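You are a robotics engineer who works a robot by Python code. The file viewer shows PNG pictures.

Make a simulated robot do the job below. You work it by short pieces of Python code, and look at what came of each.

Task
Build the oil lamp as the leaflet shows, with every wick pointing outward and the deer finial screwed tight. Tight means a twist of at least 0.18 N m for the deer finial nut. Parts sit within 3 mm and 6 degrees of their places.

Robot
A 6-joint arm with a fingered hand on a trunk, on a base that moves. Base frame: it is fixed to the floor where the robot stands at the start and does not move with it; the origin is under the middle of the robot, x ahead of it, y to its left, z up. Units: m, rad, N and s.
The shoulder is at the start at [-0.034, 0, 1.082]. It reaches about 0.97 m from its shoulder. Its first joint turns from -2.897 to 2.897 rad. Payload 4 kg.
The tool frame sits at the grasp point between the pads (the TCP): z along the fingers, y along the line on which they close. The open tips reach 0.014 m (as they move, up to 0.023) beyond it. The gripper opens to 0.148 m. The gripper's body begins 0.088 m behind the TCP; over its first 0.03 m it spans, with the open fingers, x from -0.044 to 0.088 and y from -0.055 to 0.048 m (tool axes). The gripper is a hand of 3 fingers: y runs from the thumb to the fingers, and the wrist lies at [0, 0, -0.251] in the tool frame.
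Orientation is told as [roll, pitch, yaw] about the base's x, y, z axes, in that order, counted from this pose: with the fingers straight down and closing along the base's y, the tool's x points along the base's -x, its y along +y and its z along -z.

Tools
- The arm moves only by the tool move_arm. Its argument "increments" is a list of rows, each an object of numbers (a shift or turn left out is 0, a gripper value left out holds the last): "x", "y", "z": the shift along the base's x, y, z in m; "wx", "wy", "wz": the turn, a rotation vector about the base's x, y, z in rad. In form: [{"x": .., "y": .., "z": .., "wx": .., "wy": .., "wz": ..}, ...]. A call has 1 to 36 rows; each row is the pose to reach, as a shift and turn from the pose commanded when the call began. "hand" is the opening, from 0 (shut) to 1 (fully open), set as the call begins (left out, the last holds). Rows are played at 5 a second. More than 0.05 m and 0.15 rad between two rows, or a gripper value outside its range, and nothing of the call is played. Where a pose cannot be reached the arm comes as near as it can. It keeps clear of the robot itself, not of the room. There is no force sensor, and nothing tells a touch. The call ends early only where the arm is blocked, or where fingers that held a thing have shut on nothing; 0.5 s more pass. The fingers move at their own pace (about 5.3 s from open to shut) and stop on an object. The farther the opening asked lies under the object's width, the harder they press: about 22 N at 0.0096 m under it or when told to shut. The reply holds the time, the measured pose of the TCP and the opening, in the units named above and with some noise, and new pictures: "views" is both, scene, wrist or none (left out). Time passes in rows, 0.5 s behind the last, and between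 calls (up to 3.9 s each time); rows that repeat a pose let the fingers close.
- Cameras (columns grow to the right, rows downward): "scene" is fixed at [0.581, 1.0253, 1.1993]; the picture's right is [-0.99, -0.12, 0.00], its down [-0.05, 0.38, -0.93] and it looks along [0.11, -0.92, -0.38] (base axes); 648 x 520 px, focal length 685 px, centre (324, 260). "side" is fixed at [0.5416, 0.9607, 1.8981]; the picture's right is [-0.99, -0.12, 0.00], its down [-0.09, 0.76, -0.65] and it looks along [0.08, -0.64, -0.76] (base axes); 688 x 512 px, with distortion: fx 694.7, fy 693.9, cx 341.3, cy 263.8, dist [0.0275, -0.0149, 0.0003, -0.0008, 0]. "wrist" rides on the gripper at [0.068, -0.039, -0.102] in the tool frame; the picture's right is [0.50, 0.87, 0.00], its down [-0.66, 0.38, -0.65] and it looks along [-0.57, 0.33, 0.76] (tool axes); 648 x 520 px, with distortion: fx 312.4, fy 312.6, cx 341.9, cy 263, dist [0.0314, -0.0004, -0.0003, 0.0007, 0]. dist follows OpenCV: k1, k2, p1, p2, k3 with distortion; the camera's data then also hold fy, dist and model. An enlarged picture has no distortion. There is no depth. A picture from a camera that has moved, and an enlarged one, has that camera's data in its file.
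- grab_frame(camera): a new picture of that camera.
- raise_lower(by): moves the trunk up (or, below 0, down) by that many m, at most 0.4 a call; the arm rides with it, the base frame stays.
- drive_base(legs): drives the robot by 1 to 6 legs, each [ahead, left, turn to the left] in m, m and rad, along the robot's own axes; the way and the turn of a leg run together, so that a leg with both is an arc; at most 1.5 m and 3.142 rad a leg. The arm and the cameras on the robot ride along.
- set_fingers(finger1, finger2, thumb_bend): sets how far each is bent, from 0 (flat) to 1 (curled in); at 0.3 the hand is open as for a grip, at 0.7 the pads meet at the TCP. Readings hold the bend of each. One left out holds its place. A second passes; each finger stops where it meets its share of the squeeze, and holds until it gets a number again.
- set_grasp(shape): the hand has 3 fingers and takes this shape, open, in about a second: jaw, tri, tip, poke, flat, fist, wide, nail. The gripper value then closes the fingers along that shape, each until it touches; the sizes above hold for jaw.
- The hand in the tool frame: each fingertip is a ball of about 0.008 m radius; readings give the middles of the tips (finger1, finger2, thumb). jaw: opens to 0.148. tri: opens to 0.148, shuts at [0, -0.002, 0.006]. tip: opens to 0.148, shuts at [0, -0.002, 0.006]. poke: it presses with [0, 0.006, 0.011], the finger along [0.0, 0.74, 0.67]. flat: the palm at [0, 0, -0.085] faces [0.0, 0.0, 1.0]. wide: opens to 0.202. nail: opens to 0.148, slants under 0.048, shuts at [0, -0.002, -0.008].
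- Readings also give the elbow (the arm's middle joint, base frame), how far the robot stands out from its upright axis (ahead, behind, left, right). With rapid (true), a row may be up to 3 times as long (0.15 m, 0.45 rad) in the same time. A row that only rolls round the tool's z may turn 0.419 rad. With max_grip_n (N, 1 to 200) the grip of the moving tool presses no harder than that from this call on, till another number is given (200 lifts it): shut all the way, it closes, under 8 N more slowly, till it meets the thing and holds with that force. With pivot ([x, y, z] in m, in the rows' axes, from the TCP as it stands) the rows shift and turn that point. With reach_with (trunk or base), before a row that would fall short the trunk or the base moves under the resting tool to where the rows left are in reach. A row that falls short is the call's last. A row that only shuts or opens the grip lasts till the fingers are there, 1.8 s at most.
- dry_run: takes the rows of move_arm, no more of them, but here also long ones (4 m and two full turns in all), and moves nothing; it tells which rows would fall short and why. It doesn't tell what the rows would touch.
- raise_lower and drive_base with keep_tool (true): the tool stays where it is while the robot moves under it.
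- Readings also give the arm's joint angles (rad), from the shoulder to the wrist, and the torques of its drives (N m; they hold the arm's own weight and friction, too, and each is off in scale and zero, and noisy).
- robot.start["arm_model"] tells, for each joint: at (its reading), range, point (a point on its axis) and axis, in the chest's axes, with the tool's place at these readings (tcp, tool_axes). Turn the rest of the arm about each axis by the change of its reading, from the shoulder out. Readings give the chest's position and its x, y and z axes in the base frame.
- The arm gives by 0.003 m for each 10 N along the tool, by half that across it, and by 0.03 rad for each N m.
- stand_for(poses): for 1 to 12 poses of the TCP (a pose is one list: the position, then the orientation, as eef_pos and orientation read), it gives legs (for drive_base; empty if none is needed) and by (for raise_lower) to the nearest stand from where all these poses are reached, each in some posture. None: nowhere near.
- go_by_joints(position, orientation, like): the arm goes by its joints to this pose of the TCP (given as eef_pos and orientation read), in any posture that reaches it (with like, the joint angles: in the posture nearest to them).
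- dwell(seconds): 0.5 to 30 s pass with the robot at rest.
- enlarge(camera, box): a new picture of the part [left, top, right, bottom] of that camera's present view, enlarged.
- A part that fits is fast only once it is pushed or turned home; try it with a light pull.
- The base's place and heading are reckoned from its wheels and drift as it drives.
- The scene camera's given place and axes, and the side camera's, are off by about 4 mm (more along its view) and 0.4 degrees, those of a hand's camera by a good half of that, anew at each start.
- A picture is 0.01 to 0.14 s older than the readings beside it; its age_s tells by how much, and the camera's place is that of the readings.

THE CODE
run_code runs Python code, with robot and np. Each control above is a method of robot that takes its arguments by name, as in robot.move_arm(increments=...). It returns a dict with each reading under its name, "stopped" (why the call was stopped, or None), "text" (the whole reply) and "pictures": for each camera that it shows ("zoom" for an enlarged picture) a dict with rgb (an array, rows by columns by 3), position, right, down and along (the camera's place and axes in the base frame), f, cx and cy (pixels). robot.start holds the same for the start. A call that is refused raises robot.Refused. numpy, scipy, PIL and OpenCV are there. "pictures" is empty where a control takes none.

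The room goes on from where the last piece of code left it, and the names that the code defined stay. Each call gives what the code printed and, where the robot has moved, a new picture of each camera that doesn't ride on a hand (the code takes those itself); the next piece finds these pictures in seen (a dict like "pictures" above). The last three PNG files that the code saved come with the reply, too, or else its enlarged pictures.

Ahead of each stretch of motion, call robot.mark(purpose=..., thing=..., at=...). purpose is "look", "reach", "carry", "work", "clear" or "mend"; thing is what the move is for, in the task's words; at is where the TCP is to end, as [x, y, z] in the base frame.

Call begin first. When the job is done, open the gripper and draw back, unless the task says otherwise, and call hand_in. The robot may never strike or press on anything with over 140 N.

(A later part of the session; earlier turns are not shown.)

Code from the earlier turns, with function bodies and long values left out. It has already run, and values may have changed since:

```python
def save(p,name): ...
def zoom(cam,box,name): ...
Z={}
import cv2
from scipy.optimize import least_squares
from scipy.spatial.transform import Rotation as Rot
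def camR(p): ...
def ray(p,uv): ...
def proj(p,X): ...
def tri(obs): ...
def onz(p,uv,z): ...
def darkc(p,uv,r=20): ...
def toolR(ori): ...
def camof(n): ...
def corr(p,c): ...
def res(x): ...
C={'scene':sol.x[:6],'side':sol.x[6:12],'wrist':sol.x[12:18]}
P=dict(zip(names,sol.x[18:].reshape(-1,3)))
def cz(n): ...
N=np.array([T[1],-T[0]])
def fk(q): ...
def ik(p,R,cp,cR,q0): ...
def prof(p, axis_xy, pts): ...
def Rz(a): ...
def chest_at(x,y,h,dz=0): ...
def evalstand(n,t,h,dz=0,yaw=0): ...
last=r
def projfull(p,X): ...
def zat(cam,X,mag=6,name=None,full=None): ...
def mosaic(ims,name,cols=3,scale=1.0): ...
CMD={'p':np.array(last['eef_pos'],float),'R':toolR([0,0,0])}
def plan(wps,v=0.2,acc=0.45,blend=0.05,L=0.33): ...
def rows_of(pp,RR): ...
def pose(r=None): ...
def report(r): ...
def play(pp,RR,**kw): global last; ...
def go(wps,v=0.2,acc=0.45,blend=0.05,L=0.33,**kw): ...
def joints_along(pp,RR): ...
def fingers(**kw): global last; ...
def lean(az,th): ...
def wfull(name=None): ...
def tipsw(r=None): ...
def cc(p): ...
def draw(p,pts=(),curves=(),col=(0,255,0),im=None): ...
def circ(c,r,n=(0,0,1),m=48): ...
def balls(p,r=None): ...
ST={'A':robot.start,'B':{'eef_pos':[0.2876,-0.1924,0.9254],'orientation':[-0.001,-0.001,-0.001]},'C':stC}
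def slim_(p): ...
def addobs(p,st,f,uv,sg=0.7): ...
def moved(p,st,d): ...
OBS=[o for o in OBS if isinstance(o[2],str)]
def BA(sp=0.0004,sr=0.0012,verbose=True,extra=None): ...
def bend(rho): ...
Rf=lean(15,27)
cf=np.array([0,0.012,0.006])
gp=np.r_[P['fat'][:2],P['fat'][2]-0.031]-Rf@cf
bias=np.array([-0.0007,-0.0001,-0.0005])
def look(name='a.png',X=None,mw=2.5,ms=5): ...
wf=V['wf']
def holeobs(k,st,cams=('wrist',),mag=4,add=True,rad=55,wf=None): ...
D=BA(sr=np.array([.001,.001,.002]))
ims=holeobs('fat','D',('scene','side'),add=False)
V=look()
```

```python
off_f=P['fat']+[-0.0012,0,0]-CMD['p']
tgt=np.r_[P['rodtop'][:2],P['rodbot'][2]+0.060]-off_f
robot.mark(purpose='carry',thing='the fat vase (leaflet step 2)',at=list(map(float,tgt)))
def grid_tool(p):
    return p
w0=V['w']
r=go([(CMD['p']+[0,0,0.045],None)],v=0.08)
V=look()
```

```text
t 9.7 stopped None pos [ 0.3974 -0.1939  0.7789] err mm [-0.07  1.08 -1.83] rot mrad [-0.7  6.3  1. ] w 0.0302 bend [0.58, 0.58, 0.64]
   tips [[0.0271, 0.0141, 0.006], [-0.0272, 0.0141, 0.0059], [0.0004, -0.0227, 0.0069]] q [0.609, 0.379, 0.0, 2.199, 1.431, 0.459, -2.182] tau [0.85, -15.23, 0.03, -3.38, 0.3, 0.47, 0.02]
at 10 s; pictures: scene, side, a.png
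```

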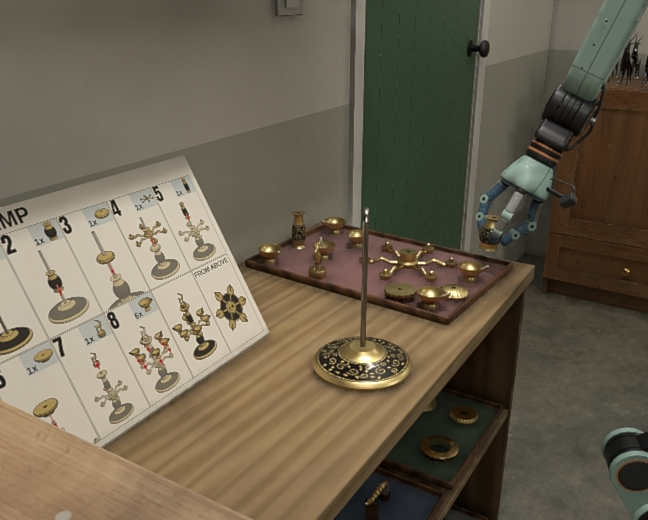

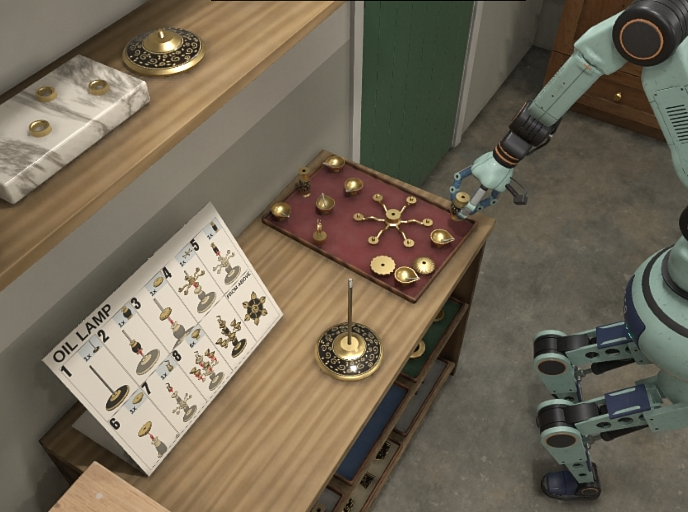

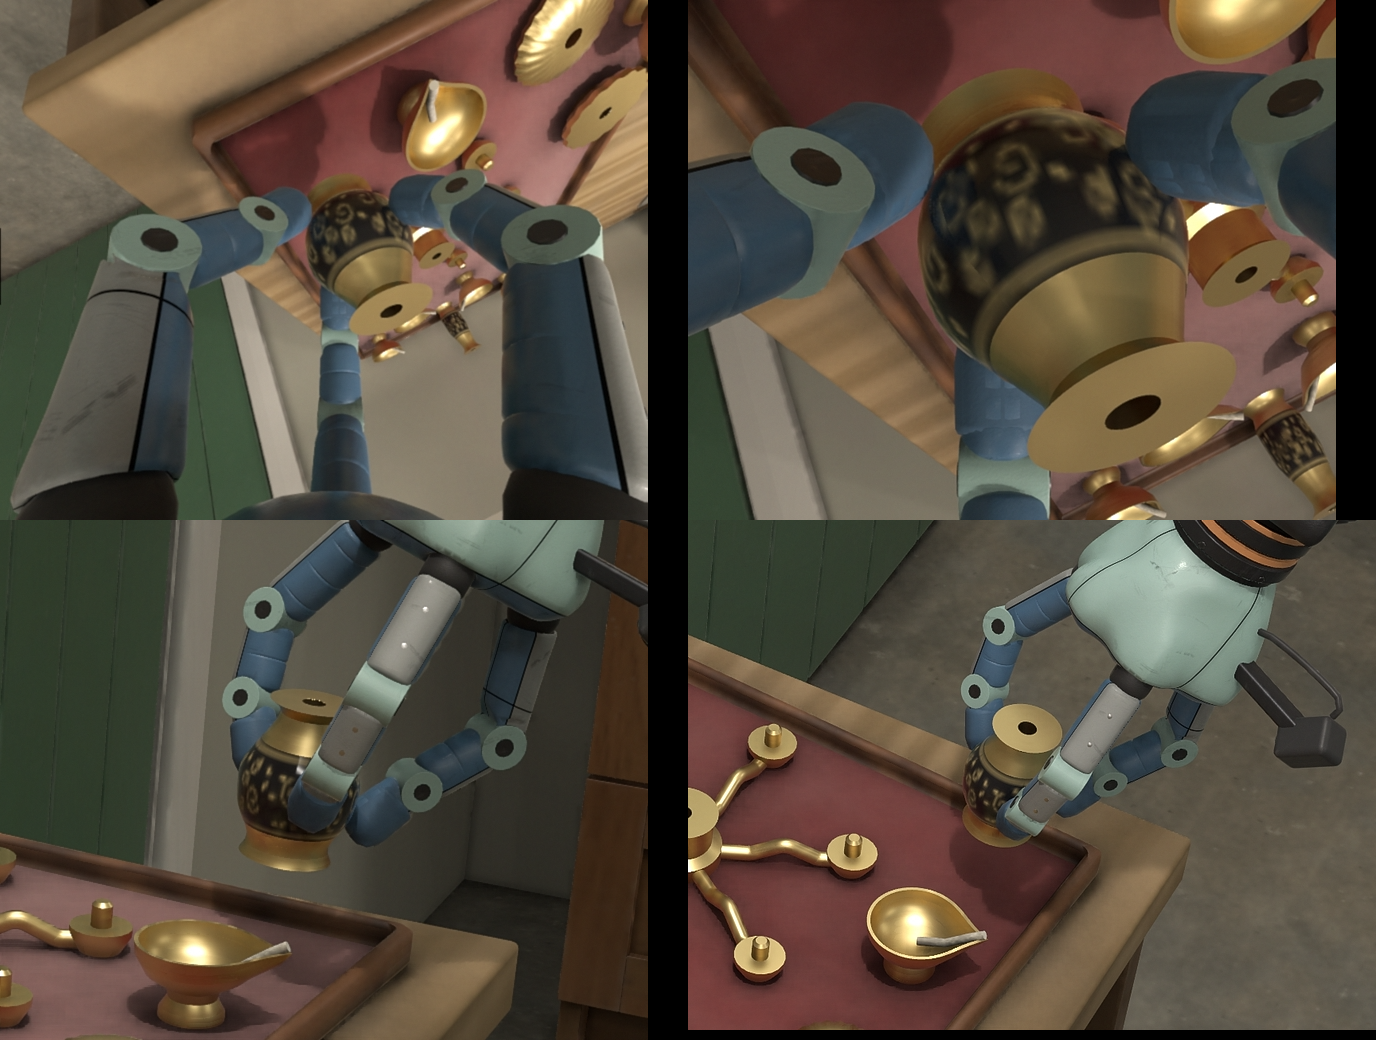

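```python
from scipy.ndimage import map_coordinates,gaussian_filter
def imf(p):
    if '_f' not in p: p['_f']=gaussian_filter(np.asarray(p['rgb']).astype(float),(0.9,0.9,0))
    return p['_f']
def edges(p,uv,nr,k,thr=3.0):
    ts=np.arange(-k,k+.01,.5);pts=uv[:,None,:]+ts[None,:,None]*nr[:,None,:];f=imf(p);H,W=f.shape[:2]
    v=np.stack([map_coordinates(f[...,c],[pts[...,1],pts[...,0]],order=1,mode='nearest') for c in range(3)],-1)
    g=np.linalg.norm(v[:,2:]-v[:,:-2],axis=-1);t=ts[1:-1];g2=g*np.exp(-.5*(t/(k*0.9))**2)
    i=np.clip(g2.argmax(1),1,len(t)-2);ar=np.arange(len(uv));a,b,c=g[ar,i-1],g[ar,i],g[ar,i+1]
    d=t[i]+.5*np.clip(.5*(a-c)/np.minimum(a-2*b+c,-1e-6),-1,1)
    ok=(b>thr)&(np.abs(d)<k-1)&(uv[:,0]>2)&(uv[:,0]<W-3)&(uv[:,1]>2)&(uv[:,1]<H-3)
    return uv+d[:,None]*nr,ok
def fitcurves(model,x0,pics,ks=(12,7,4,3),prior=None,wts=None,fs=0.6):
    # model(x,q) -> list of (n,3) open or closed curves seen by camera q
    x=np.array(x0,float);qs=[p.get('_q') or cc(p) for p in pics];wts=wts or [1]*len(pics)
    for k in ks:
        E=[]
        for p,q in zip(pics,qs):
            e=[]
            for cu in model(x,q):
                uv=proj(q,cu);tg=np.gradient(uv,axis=0);tg/=np.linalg.norm(tg,axis=1)[:,None]+1e-9;nr=np.stack([tg[:,1],-tg[:,0]],1)
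                pt,ok=edges(p,uv,nr,k);e.append((pt,nr,ok))
            E.append(e)
        def f(x):
            r=[wt*((proj(q,cu)-pt)*nr).sum(1)[ok] for q,e,wt in zip(qs,E,wts) for cu,(pt,nr,ok) in zip(model(x,q),e)]
            return np.concatenate(r+([prior(x)] if prior else []))
        so=least_squares(f,x,loss='cauchy',f_scale=max(fs,k/8),x_scale='jac',max_nfev=30);x=so.x
    return x,float(np.median(np.abs(so.fun))),len(so.fun)
def axisR(tx,ty,yaw=0): return Rot.from_rotvec([-ty,tx,0]).as_matrix()@Rz(yaw)
def arc(o,R,r,h,q=None,a0=-180,a1=180,m=60):
    b=0 if q is None else np.arctan2(*(R.T@(q['position']-o))[1::-1]);b=np.round(b,1)
    t=b+np.radians(np.linspace(a0,a1,m));return o+np.stack([r*np.cos(t),r*np.sin(t),h+0*t],1)@R.T
def show(model,x,pics,name='a.png',cols=3,scale=1.0):
    ims=[]
    for p in pics:
        q=p.get('_q') or cc(p);im=np.asarray(p['rgb']).astype(np.uint8).copy()
        for cu in model(x,q):
            for a in proj(q,cu): cv2.circle(im,tuple(np.round(a*16).astype(int)),8,(0,255,0),-1,cv2.LINE_AA,4)
        ims.append(im)
    mosaic(ims,name,cols,scale)
X=CMD['p']+off_f-[0,0,0.03]
pics=[zat('wrist',X,2.5),zat('scene',X,6),zat('side',X,6)]
top,e=tri([(cc(V['w']),darkc(V['w'],(446,412),40)[0]),(cc(V['sc']),darkc(V['sc'],(315,182))[0]),(cc(V['si']),darkc(V['si'],(339,208))[0])]);print(top,e)
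def m_fat(x,q):
    o=x[:3];R=axisR(*x[3:5]);cu=[arc(o,R,x[5],0),arc(o,R,x[6],0,m=30)]
    if q['cam']=='scene': cu.append(arc(o,R,x[7],x[8],q,-75,75,40))
    else: cu.append(arc(o,R,x[7],x[8],q,-50,50,30))
    return cu
x,e,n=fitcurves(m_fat,np.r_[top,-0.09,-0.02,.0161,.0043,.017,-.060],pics);print(x,e,n);xf=x
show(m_fat,x,pics)
u=CMD['R'].T@axisR(*x[3:5])[:,2];o=CMD['R'].T@(x[:3]-CMD['p']+[0,0,0.001]);print('axis in tool',u,np.degrees(np.arctan2(u[1],-u[2])),[o+u*(zz-o[2])/u[2] for zz in (0.006,-0.085,-0.1)])
```

```text
[ 0.4044 -0.1922  0.8087] [np.float64(0.0005602265762140773), np.float64(0.00027249853418624697), np.float64(0.00032841865504111903)]
[ 0.4039 -0.1917  0.8085 -0.0921 -0.0112  0.016   0.0043  0.0175 -0.0594] 0.4693847426141437 303
axis in tool [ 0.013   0.3703 -0.9288] 21.736532351155102 [array([0.0011, 0.008 , 0.006 ]), array([ 0.0024,  0.0442, -0.085 ]), array([ 0.0026,  0.0502, -0.1   ])]
at 10 s; pictures: none, as the robot has not moved
```

```python
pA,RA=pose(robot.start)
for a,b in (((376,181),(352,233)),((381,166),(354,229)),((390,6),(380,86))):
    X,e=tri([(cz('sch'),a),(cz('sih'),b)]);print(RA.T@(X-pA),e)
# seam lies in the tool plane x=0
def body(p,R): return [p+circ([0,0,z],r,m=40)@R.T for z,r in((-0.085,.044),(-0.085,.048),(-0.10,.048))]
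ims=[draw(Z['sch'],[],body(pA,RA)[1:]),draw(Z['sih'],[],body(pA,RA)[1:])]
Xb=CMD['p']+CMD['R']@[0,0.01,-0.085]
pb=[zat('scene',Xb,6),zat('side',Xb,6)]
line=np.array([xf[:3]+axisR(*xf[3:5])[:,2]*t for t in np.linspace(0,0.12,40)])
ims+=[draw(p,[],[line]) for p in pb]
mosaic(ims,'b.png',2)
```

```text
[ 0.0015  0.0394 -0.0884] [np.float64(0.0008013778492865015), np.float64(0.0008013778492865319)]
[ 0.0009  0.0446 -0.094 ] [np.float64(0.0005176591416472846), np.float64(0.0005176591416472538)]
[ 0.0003  0.0269 -0.1466] [np.float64(0.00030445347754892726), np.float64(0.0003044534775487621)]
at 10 s; pictures: b.png
```

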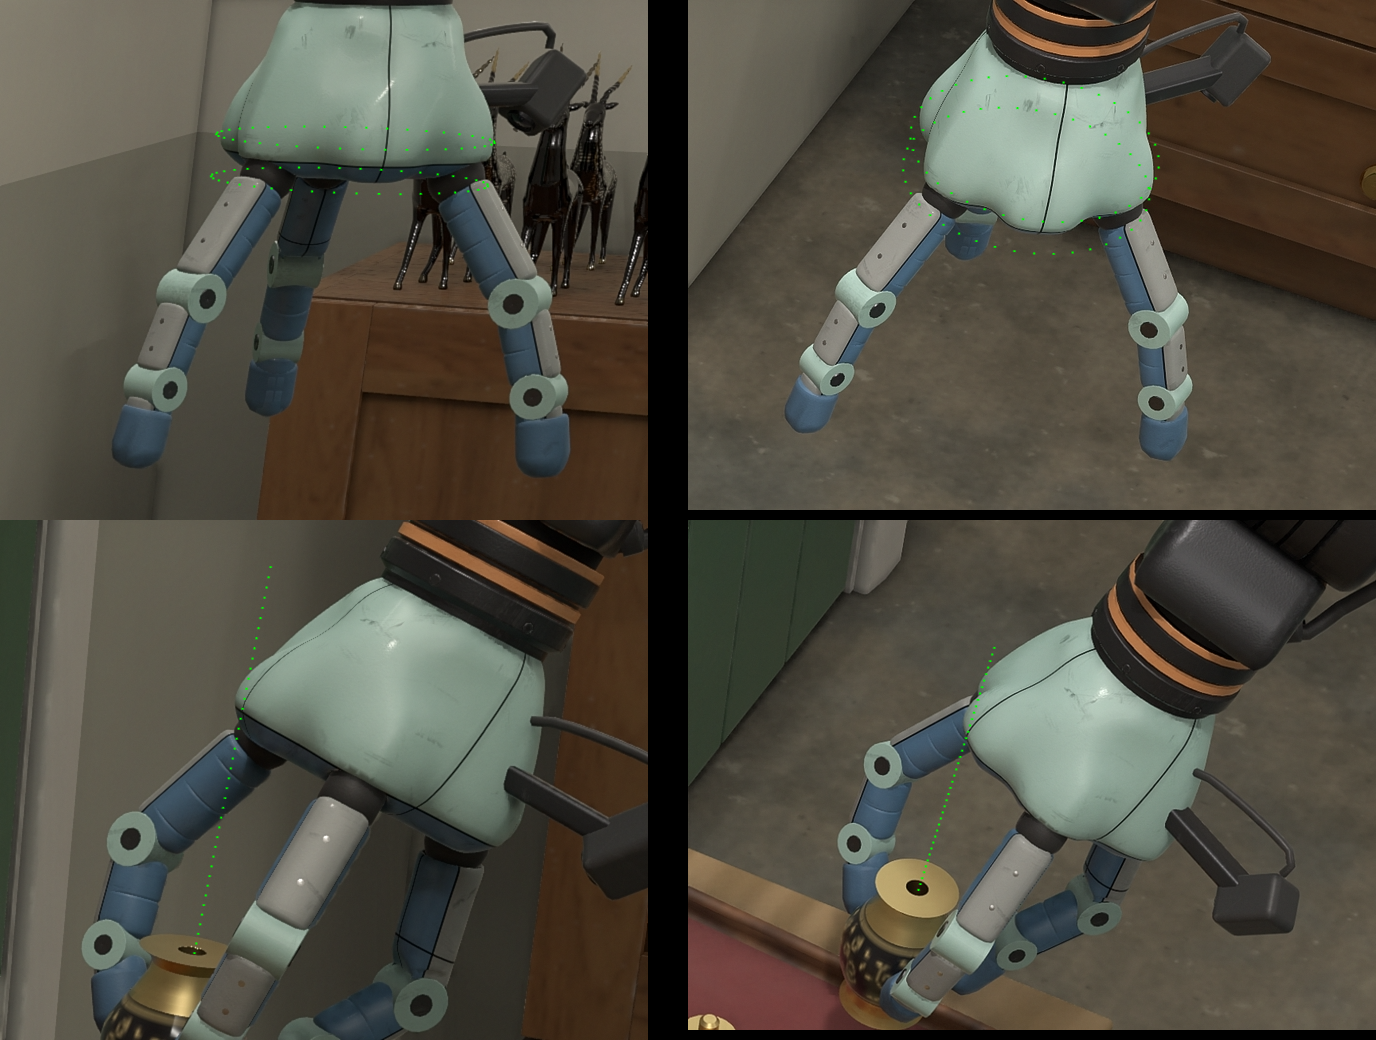

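```python
rp=[zat('scene',P['rodtop']-[0,0,0.03],6),zat('side',P['rodtop']-[0,0,0.05],6),zat('scene',P['rodbot']+[0,0,0.02],6),zat('side',P['rodbot'],6)]
def sil(a,b,r,q,m=25):
    X=np.linspace(a,b,m);d=(b-a)/np.linalg.norm(b-a);t=np.cross(d,X[m//2]-q['position']);t/=np.linalg.norm(t);return [X+r*t,X-r*t]
def m_rod(x,q):
    o=x[:3];R=axisR(*x[3:5]);u=R[:,2]
    return sil(o+u*0.012,o+u*0.183,x[5],q,60)+[arc(o,R,x[6],0,q,-150,150)]
xr,e,n=fitcurves(m_rod,np.r_[P['rodbot'],0,0,.0038,.0177],rp,ks=(6,4,3));print(xr,e,n)
def crop(p,X,h=45,k=6,im=None):
    uv=proj(p.get('_q') or cc(p),X);u,v=np.round(uv).astype(int);im=np.asarray(p['rgb']).astype(np.uint8) if im is None else im
    im=cv2.copyMakeBorder(im,h,h,h,h,cv2.BORDER_CONSTANT)
    return cv2.resize(im[v:v+2*h,u:u+2*h],None,fx=k,fy=k,interpolation=cv2.INTER_CUBIC)
rt=xr[:3]+axisR(*xr[3:5])[:,2]*0.203;print(rt)
mosaic([crop(p,rt-[0,0,0.005],55,5,draw(p,[],[circ(rt,.0025,m=12)])) for p in rp[:2]],'c.png',2)
show(m_fat,xf,pics,'a.png',3,0.66)
```

```text
[ 0.6195  0.177   0.7305  0.0012 -0.0108  0.0039  0.0181] 0.17811315120002508 429
[0.6198 0.1748 0.9335]
at 10 s; pictures: c.png, a.png
```

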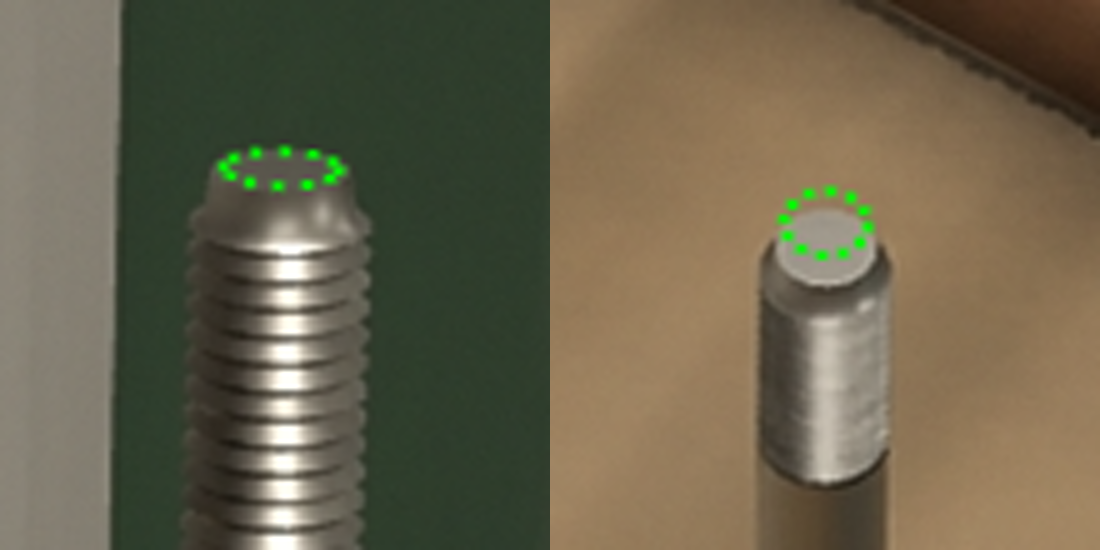

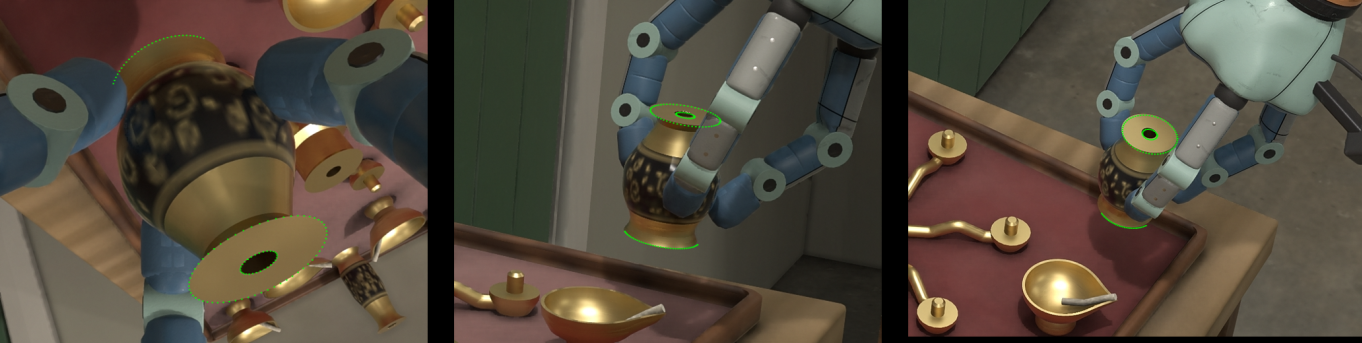

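```python
def uncrop(p,X,h,k,uv):
    c=np.round(proj(p.get('_q') or cc(p),X));return c-h+(np.array(uv)+.5)/k-.5
l=[(rp[0],uncrop(rp[0],rt-[0,0,0.005],55,5,(282,171))),(rp[1],uncrop(rp[1],rt-[0,0,0.005],55,5,(276.5,247)))]
print(tri([(cc(p),uv) for p,uv in l]),P['rodtop'])
for p,uv in l: addobs(p,'A','rodtop',uv,0.4)
RT_uv=[(slim_(p),uv) for p,uv in l]
for p in rp[2:]: addobs(p,'A','rodbot',proj(cc(p),xr[:3]),0.4)
SR=np.array([.0012,.0012,.002])
Rv=axisR(*xf[3:5]);hold={'o':CMD['R'].T@(xf[:3]-CMD['p']),'R':CMD['R'].T@Rv}
D=BA(sp=0.0007,sr=SR,verbose=False);print(C,P['rodtop'],P['rodbot'],P['fat'])
def align(u):
    a=np.cross(u,[0,0,1]);n=np.linalg.norm(a);return Rot.from_rotvec(a/max(n,1e-12)*np.arctan2(n,u[2])).as_matrix()
Rn=align(Rv[:,2])@CMD['R']
hov=P['rodtop']+[0,0,0.0594+0.008]-Rn@hold['o']
mid=np.r_[CMD['p'][:2]+(hov-CMD['p'])[:2]*0.55,hov[2]+0.015]
pp,RR=plan([(mid,Rn),(hov,Rn)],blend=0.12);print(np.round(joints_along(pp,RR)[::3],2))
r=go([(mid,Rn),(hov,Rn)],v=0.22,acc=0.35,blend=0.12)
def measure(model,x0,X,mw=2.5,name='a.png',nshape=None,sig=1e-4,ks=(12,7,4,3)):
    # x0: part parameters; three more stand for the noise of the hand's reading in the wrist picture
    pics=[zat('wrist',X,mw),zat('scene',X,6),zat('side',X,6)];n=len(x0);x0=np.array(x0,float)
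    def m(x,q):
        cu=model(x[:n],q);return [c+x[n:] for c in cu] if q['cam']=='wrist' else cu
    def prior(x): return np.r_[x[n:]/0.0015,(x[n-nshape:n]-x0[n-nshape:])/sig if nshape else []]
    x,e,k=fitcurves(m,np.r_[x0,0,0,0],pics,ks=ks,prior=prior);show(m,x,pics,name,2);print('fit',x,round(e,2),k);return x[:n]
x=measure(m_fat,np.r_[CMD['p']+CMD['R']@hold['o'],0,0,xf[5:]],P['rodtop']+[0,0,0.03],nshape=4,ks=(20,12,7,4,3))
u=axisR(*x[3:5])[:,2];print('bottom - rod tip, mm',(x[:3]+u*x[8]-P['rodtop'])*1e3,'tilt deg',np.degrees(x[3:5]))
```

```text
(array([0.6195, 0.1771, 0.9341]), [np.float64(7.14985725429925e-05), np.float64(7.149857254290268e-05)]) [0.6194 0.1772 0.9337]
{'scene': array([ 0.0048, -0.0012, -0.0044,  0.0075,  0.0045, -0.0002]), 'side': array([-0.0021,  0.0009,  0.0018,  0.0036,  0.0003, -0.0004]), 'wrist': array([ 0.0002, -0.0006,  0.0058,  0.0008, -0.0014,  0.0032])} [0.6194 0.1768 0.9343] [0.6194 0.1768 0.7312] [ 0.4096 -0.1921  0.7661]
[[ 0.6   0.36  0.    2.2   1.41  0.46 -2.14  0.  ]
 [ 0.41  0.19  0.    2.15  0.94  0.42 -1.48  0.  ]
 [ 0.19  0.1   0.    1.98  0.42  0.55 -0.76  0.  ]
 [-0.04  0.16  0.    1.72  0.13  0.7  -0.31  0.  ]
 [-0.23  0.34  0.    1.44 -0.03  0.79 -0.02  0.  ]]
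t 13.1 stopped None pos [0.6106 0.1734 0.972 ] err mm [ 0.08  0.22 -2.7 ] rot mrad [ 0.1  3.5 -1.4] w 0.0302 bend [0.58, 0.58, 0.64]
   tips [[0.0271, 0.0141, 0.006], [-0.0272, 0.0141, 0.0059], [0.0004, -0.0227, 0.0069]] q [-0.281, 0.408, 0.0, 1.335, -0.058, 0.833, 0.04] tau [-1.48, -19.68, -0.17, -6.61, 0.05, -0.5, 0.02]
fit [ 0.6196  0.1759  1.0019 -0.0207 -0.0092  0.016   0.0043  0.017  -0.0599 -0.0004  0.0014  0.0013] 0.15 309
bottom - rod tip, mm [ 1.3636 -0.3381  7.6632] tilt deg [-1.1873 -0.5266]
at 13 s; pictures: scene, side, a.png
```

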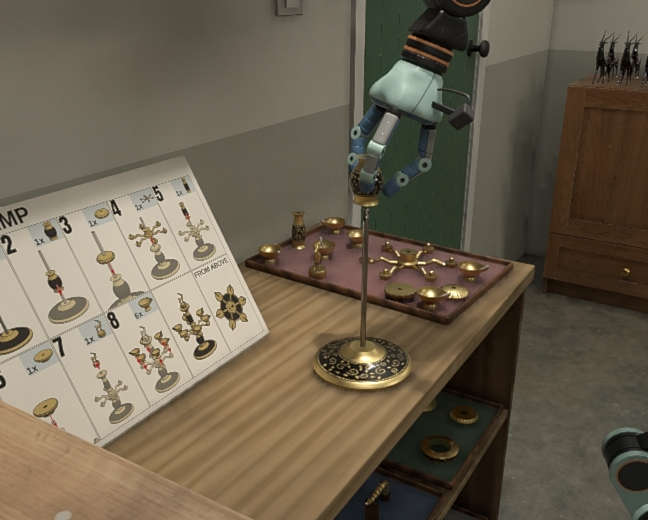

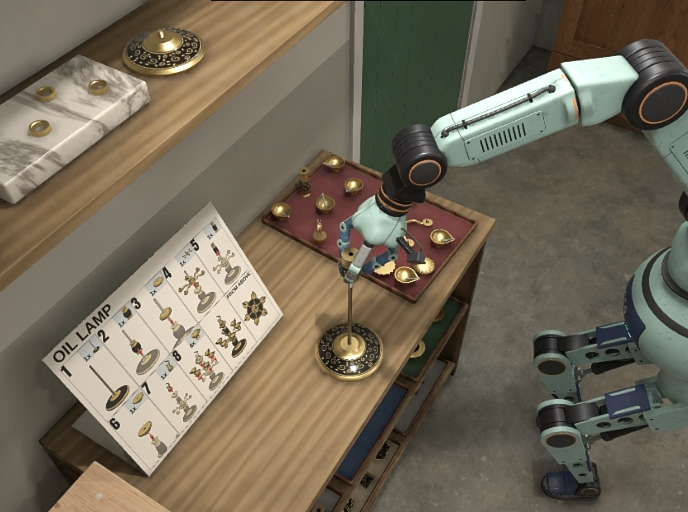

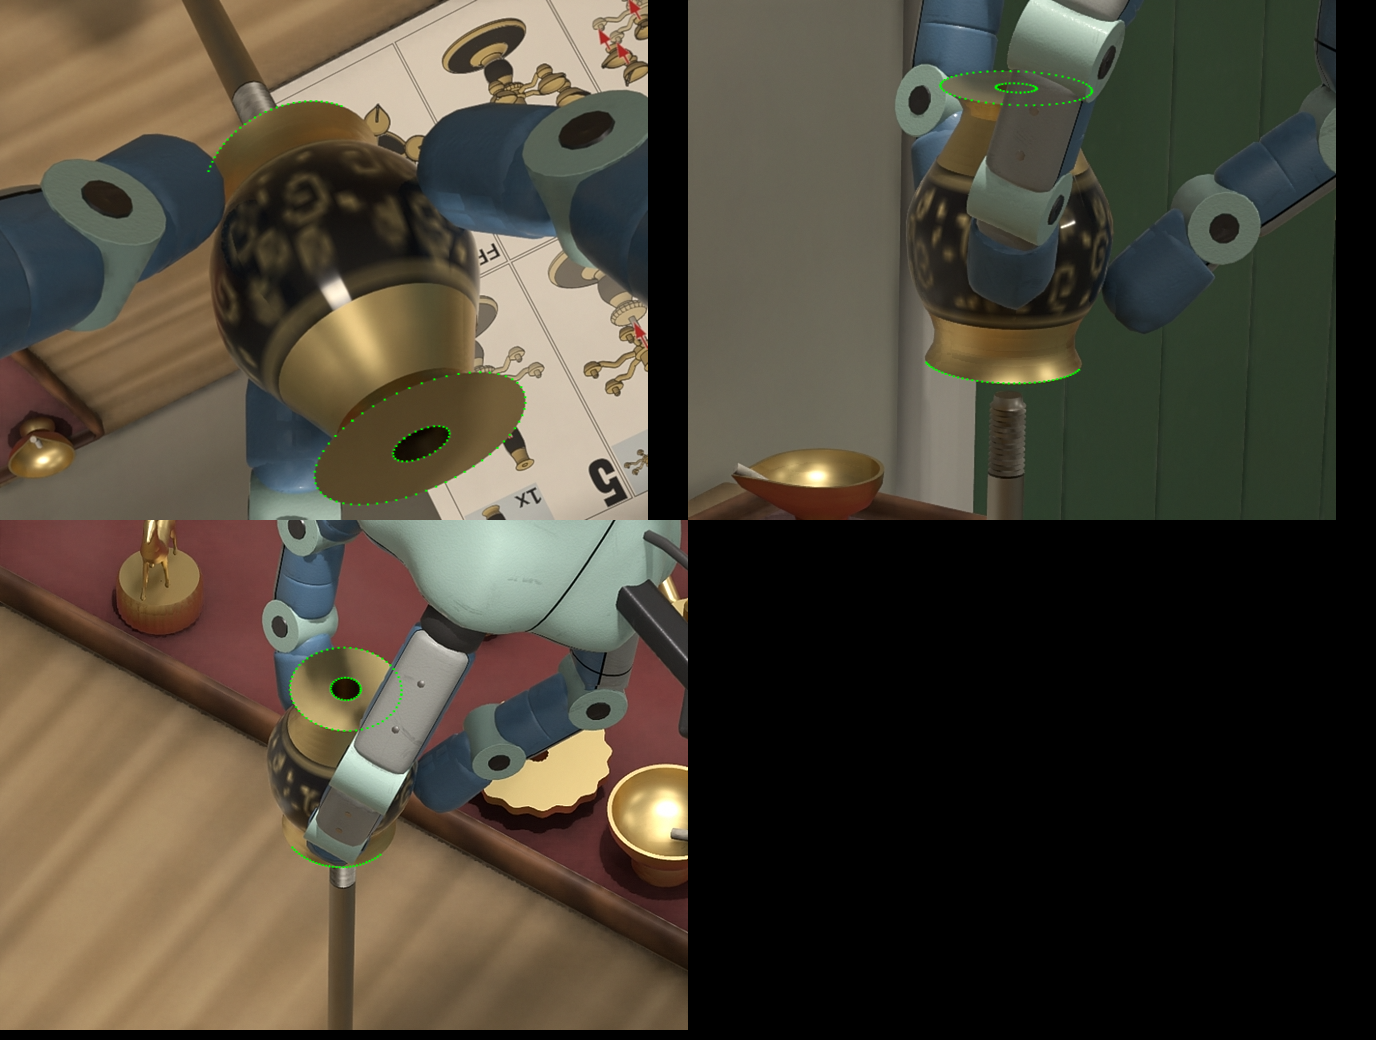

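```python
ST['E']=last
def tie(name,st,X,cams=('wrist','scene','side'),mw=3,rw=60):
    P[name]=np.array(X);l=[]
    for cam in cams:
        p=zat(cam,X,mw if cam=='wrist' else 6);uv=proj(cc(p),X);c,sz=darkc(p,uv,rw if cam=='wrist' else 24);print(name,cam,np.round(np.array(c)-uv,1),tuple(map(int,sz)));l.append((p,c))
    for p,c in l: addobs(p,st,name,c,1.0 if p['cam']=='wrist' else 0.6)
tie('Ehole','E',x[:3],('wrist','side'))
p_=zat('scene',P['rodtop']+[0,0,0.03],6);q_=zat('side',P['rodtop']+[0,0,0.03],6)
tie('Ej3','E',tri([(cc(p_),(536,228)),(cc(q_),(499,243))])[0])
def corrected(o,u,target):
    # new command that brings the part's point o to target and its axis u upright
    A=align(u);return np.array(target)+A@(CMD['p']-o),A@CMD['R']
bot=x[:3]+u*x[8]
p1,R1=corrected(bot,u,P['rodtop']+[0,0,0.004]);vz=P['rodtop'][2]+0.004-p1[2]
r=go([(p1,R1,0.02),(p1-[0,0,0.024],R1,0.025)],blend=0.001)
x=measure(m_fat,np.r_[P['rodtop'][:2],CMD['p'][2]+vz+0.06,0,0,x[5:]],P['rodtop']+[0,0,0.005],nshape=4)
u=axisR(*x[3:5])[:,2];print('bottom - rod tip, mm',(x[:3]+u*x[8]-P['rodtop'])*1e3,'tilt deg',np.degrees(x[3:5]))
def basecheck():
    ps=[zat('scene',P['rodbot']-[0,0,0.015],4),zat('side',P['rodbot']-[0,0,0.015],5)]
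    return ps
```

```text
Ehole wrist [11.3  1.3] (68, 42)
Ehole side [-1.4 -3.6] (31, 36)
Ej3 wrist [ 3.3 -0.1] (62, 46)
Ej3 scene [-0.3 -0.1] (30, 30)
Ej3 side [ 0.1 -0.9] (22, 16)
t 14.9 stopped None pos [0.6105 0.174  0.9468] err mm [ 0.66  0.18 -0.47] rot mrad [-0.6 -3.3 -0.2] w 0.0302 bend [0.58, 0.58, 0.64]
   tips [[0.0271, 0.0141, 0.006], [-0.0272, 0.0141, 0.0059], [0.0004, -0.0227, 0.0069]] q [-0.281, 0.442, 0.0, 1.354, -0.066, 0.799, 0.045] tau [-2.08, -19.9, 0.04, -6.29, -0.17, -0.49, 0.04]
fit [ 0.6205  0.1764  0.9745  0.0139  0.0006  0.016   0.0043  0.017  -0.0599  0.0007 -0.0004  0.0007] 0.14 324
bottom - rod tip, mm [  0.1977  -0.3757 -19.7145] tilt deg [0.7941 0.0358]
at 15 s; pictures: scene, side, a.png
```

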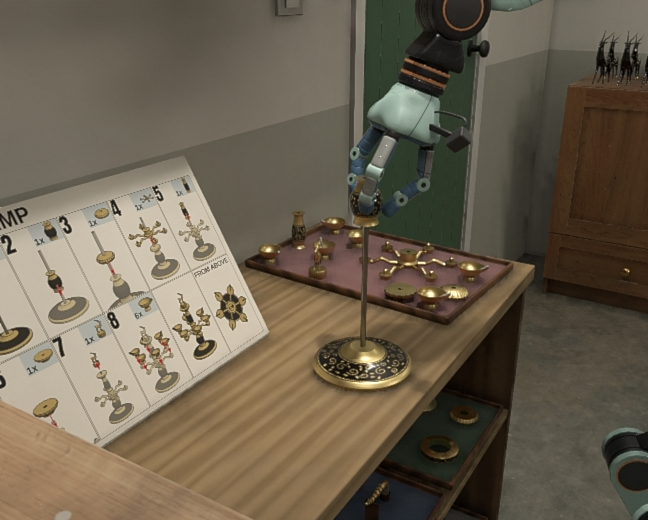

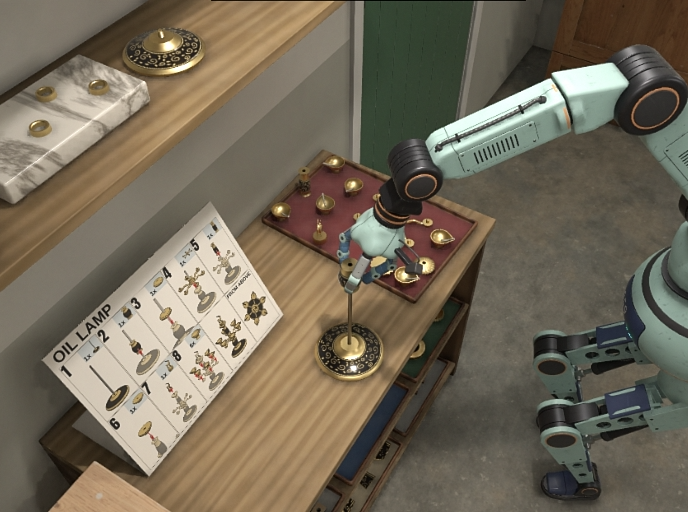

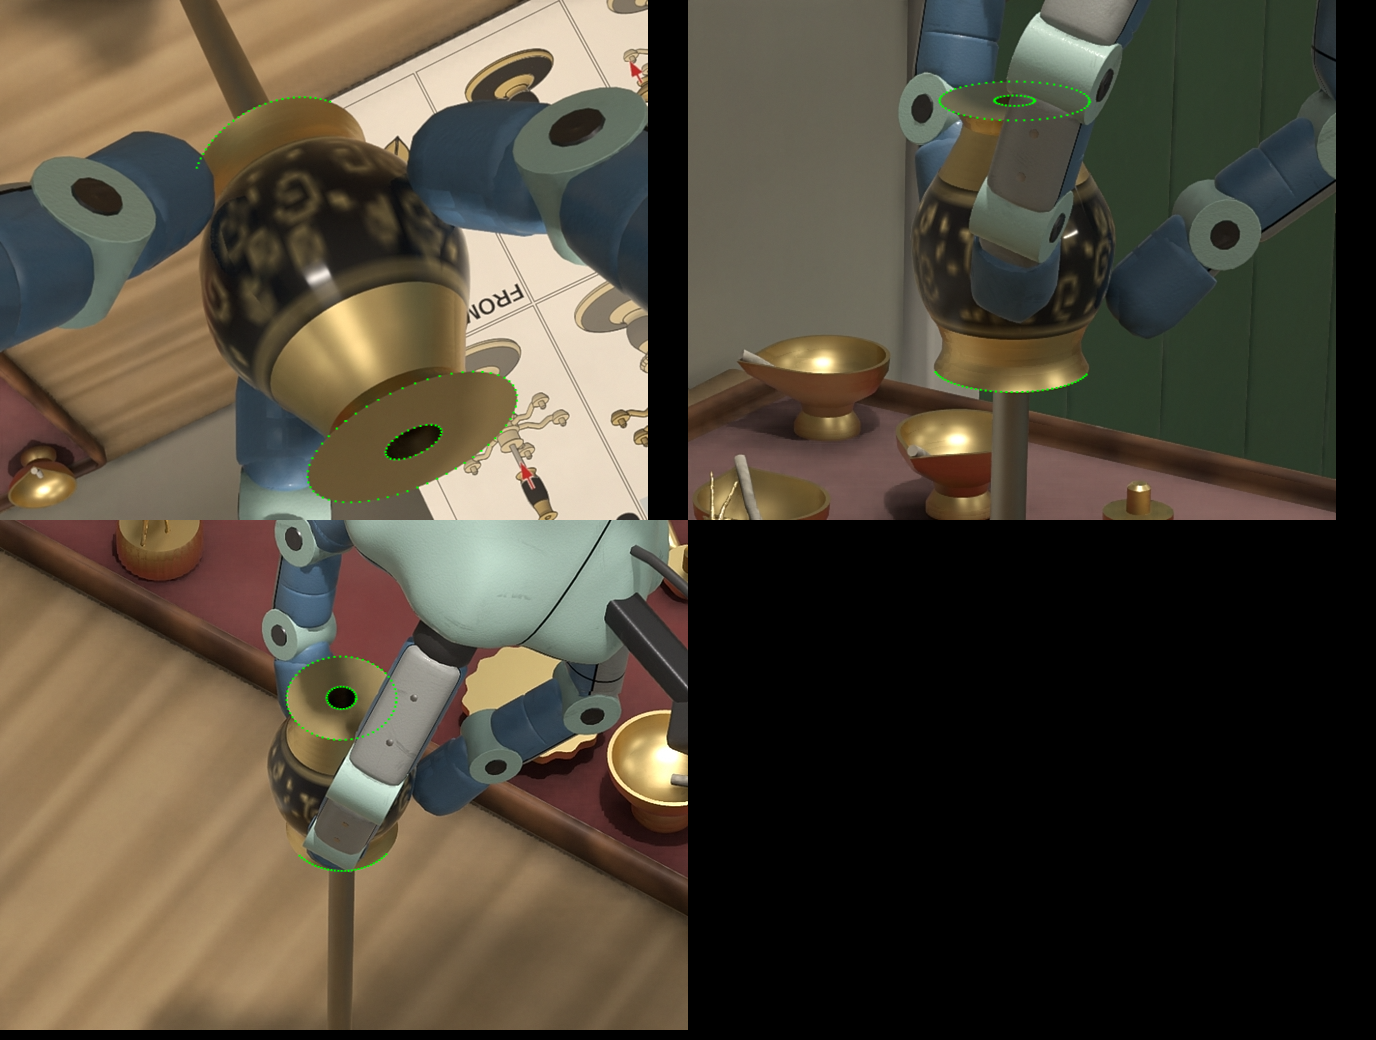

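```python
OBS=[o for o in OBS if o[2]!='Ehole']
piv=np.r_[P['rodtop'][:2],x[2]-0.037]
def turned(p,R,piv,rv):
    A=Rot.from_rotvec(rv).as_matrix();return piv+A@(p-piv),A@R
axl=Rz(np.radians(15))@[0,-1,0]
p2,R2=turned(CMD['p']-[0.0003,0,0],CMD['R'],piv,axl*np.radians(7.5))
ztop=x[2]
r=go([(CMD['p']-[0.0003,0,0.05],None,0.05),(p2-[0,0,0.10],R2,0.04)],blend=0.001);ztop-=0.10
x=measure(m_fat,np.r_[P['rodtop'][:2],ztop,0,0,x[5:]],P['rodtop']+[0,0,-0.065],nshape=4,mw=2)
print('tilt deg',np.degrees(x[3:5]))
def tipview(name='b.png'):
    ps=[zat('scene',P['rodtop'],6),zat('side',P['rodtop'],6)]
    mosaic([draw(p,[],[circ(P['rodtop'],.0029,m=12)]) for p in ps],name,2);return ps
ps=tipview()
print(CMD['R'].T@(P['rodtop']-CMD['p']),CMD['R'].T@[0,0,1])
```

```text
t 17.6 stopped None pos [0.6095 0.1733 0.845 ] err mm [ 1.1  -0.22 -0.84] rot mrad [-5.1  1.6 -0.4] w 0.0309 bend [0.58, 0.58, 0.64]
   tips [[0.0267, 0.0143, 0.0057], [-0.0271, 0.0145, 0.0068], [0.0004, -0.0227, 0.0069]] q [-0.272, 0.506, 0.0, 1.604, -0.127, 0.36, 0.103] tau [-1.64, -19.29, -0.24, -4.99, -0.1, -0.33, 0.12]
fit [ 0.6191  0.177   0.8767  0.0004  0.0016  0.016   0.0043  0.0171 -0.0599  0.001   0.0003 -0.0006] 0.15 307
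tilt deg [0.0214 0.0931]
[ 0.0011  0.0516 -0.0728] [ 0.0095  0.4687 -0.8833]
at 18 s; pictures: scene, side, a.png, b.png
```

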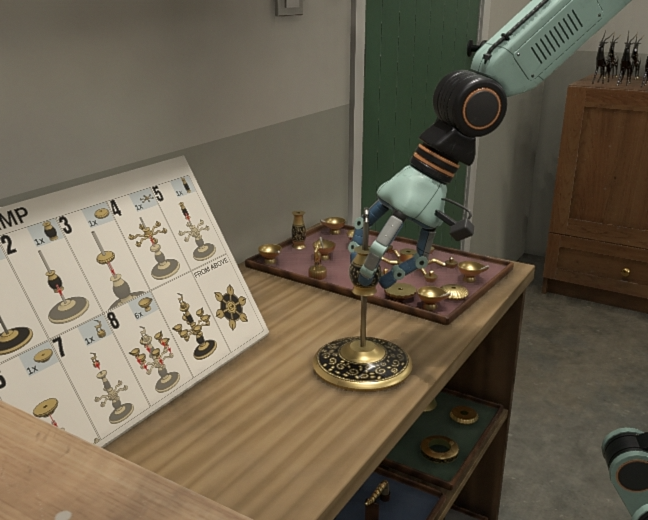

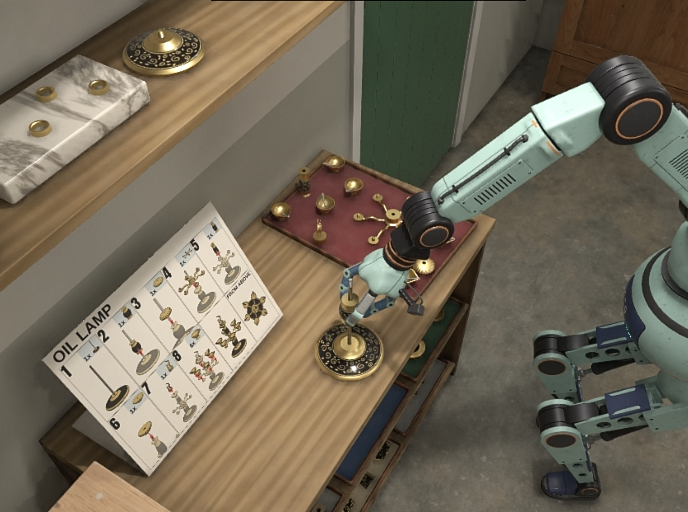

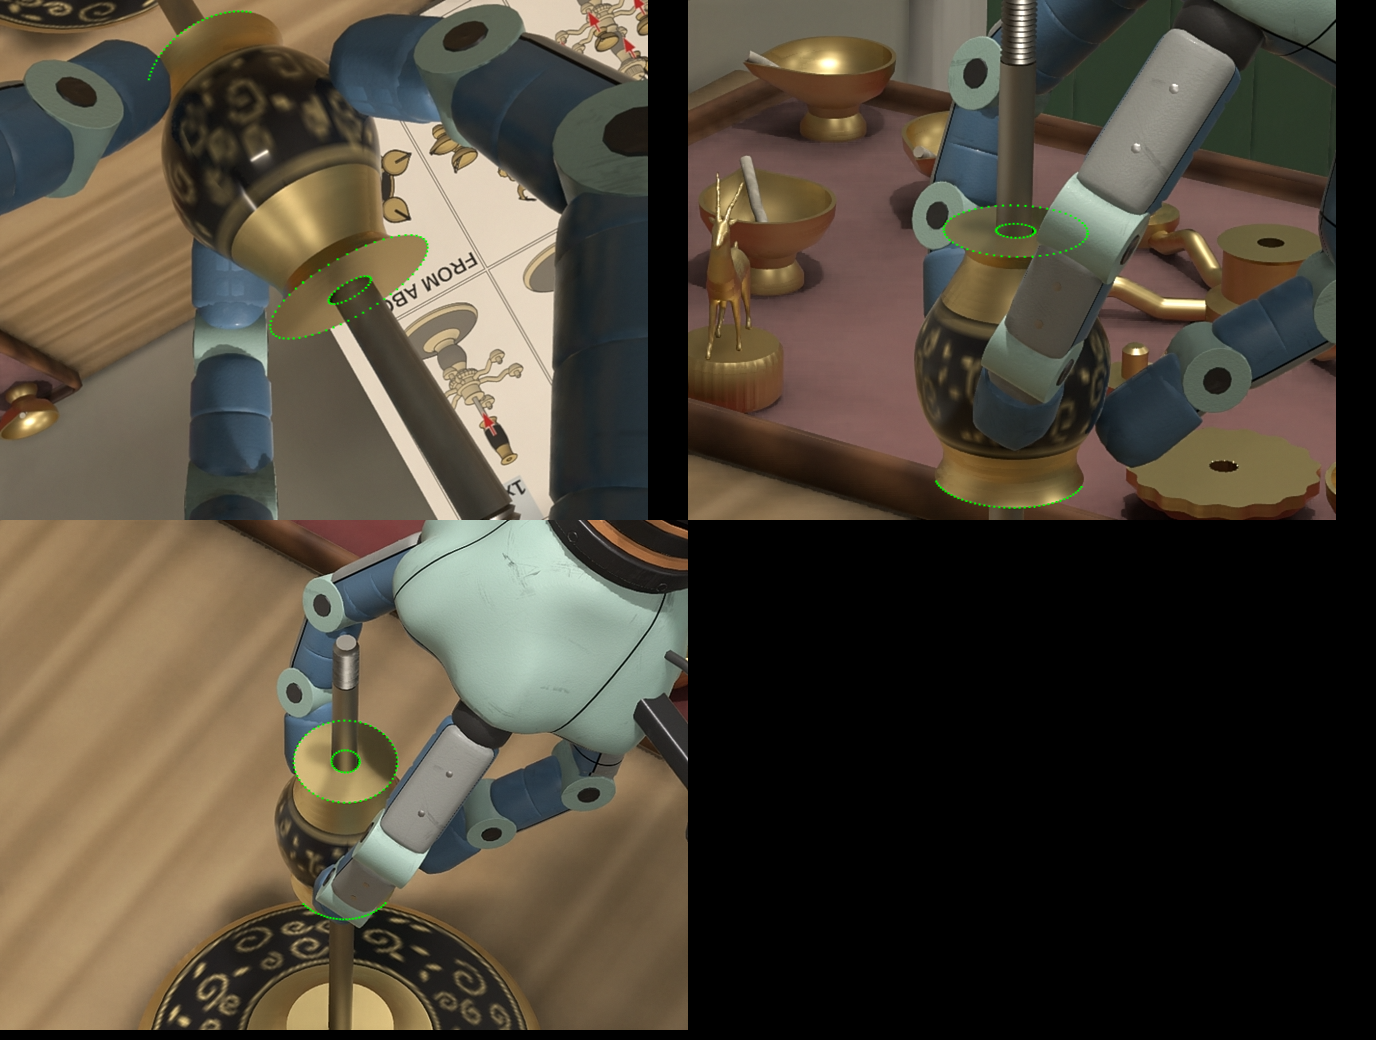

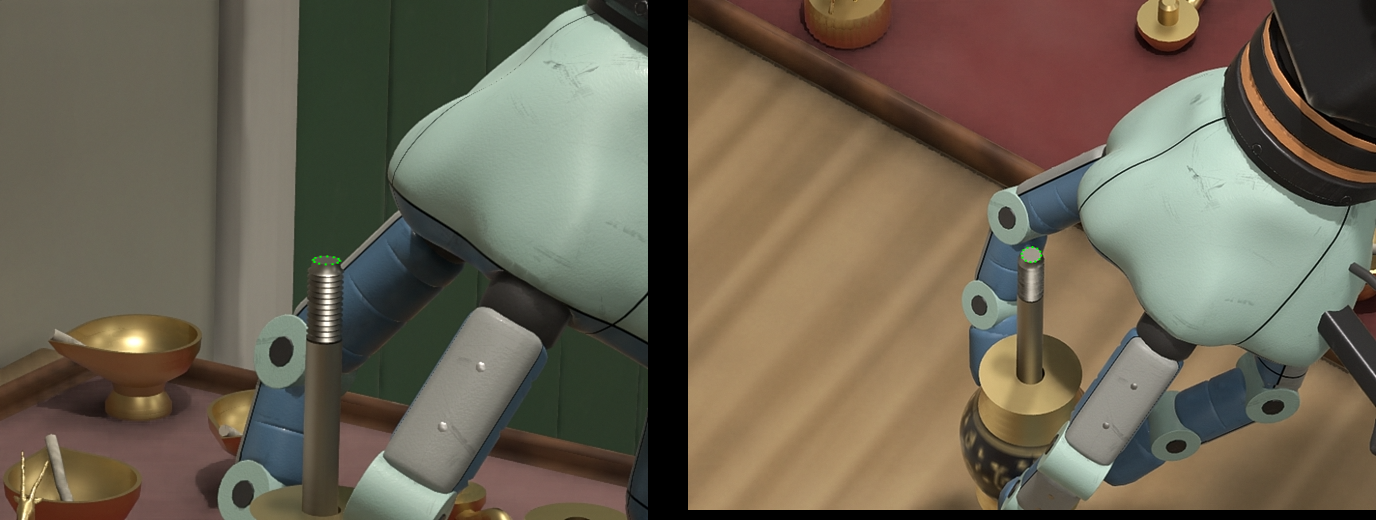

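```python
dz=x[2]+x[8]-P['rodbot'][2];print(dz)
pp,RR=plan([(CMD['p']-[0,0,dz],None)],v=0.05);print(np.round(joints_along(pp,RR)[::3],2))
r=go([(CMD['p']-[0,0,dz-0.008],None,0.06),(CMD['p']-[0,0,dz],None,0.02)],blend=0.001)
x=measure(m_fat,np.r_[P['rodtop'][:2],x[2]-dz,0,0,x[5:]],P['rodbot']+[0,0,0.03],nshape=4,mw=2)
print(x[2]+x[8]-P['rodbot'][2]);ps=tipview()
```

```text
0.08557012310587986
[[-0.27  0.52  0.    1.61 -0.11  0.34  0.09  0.  ]
 [-0.27  0.56  0.    1.62 -0.13  0.29  0.1   0.  ]
 [-0.26  0.61  0.    1.62 -0.15  0.24  0.12  0.  ]
 [-0.26  0.65  0.    1.62 -0.17  0.2   0.15  0.  ]]
t 20.1 stopped None pos [0.6086 0.1729 0.7616] err mm [ 0.2  -0.62  1.33] rot mrad [-4.  -6.4  2.6] w 0.0316 bend [0.58, 0.58, 0.64]
   tips [[0.0272, 0.0164, 0.0052], [-0.0262, 0.0161, 0.0056], [0.0004, -0.0227, 0.0069]] q [-0.262, 0.649, 0.0, 1.62, -0.19, 0.194, 0.161] tau [-0.72, -15.96, 0.05, -3.09, -0.16, 0.15, 0.06]
fit [ 0.6196  0.1765  0.7911  0.0022 -0.0025  0.016   0.0044  0.0182 -0.0599  0.001   0.0004 -0.0002] 0.17 315
4.8600149612720855e-05
at 20 s; pictures: scene, side, a.png, b.png
```

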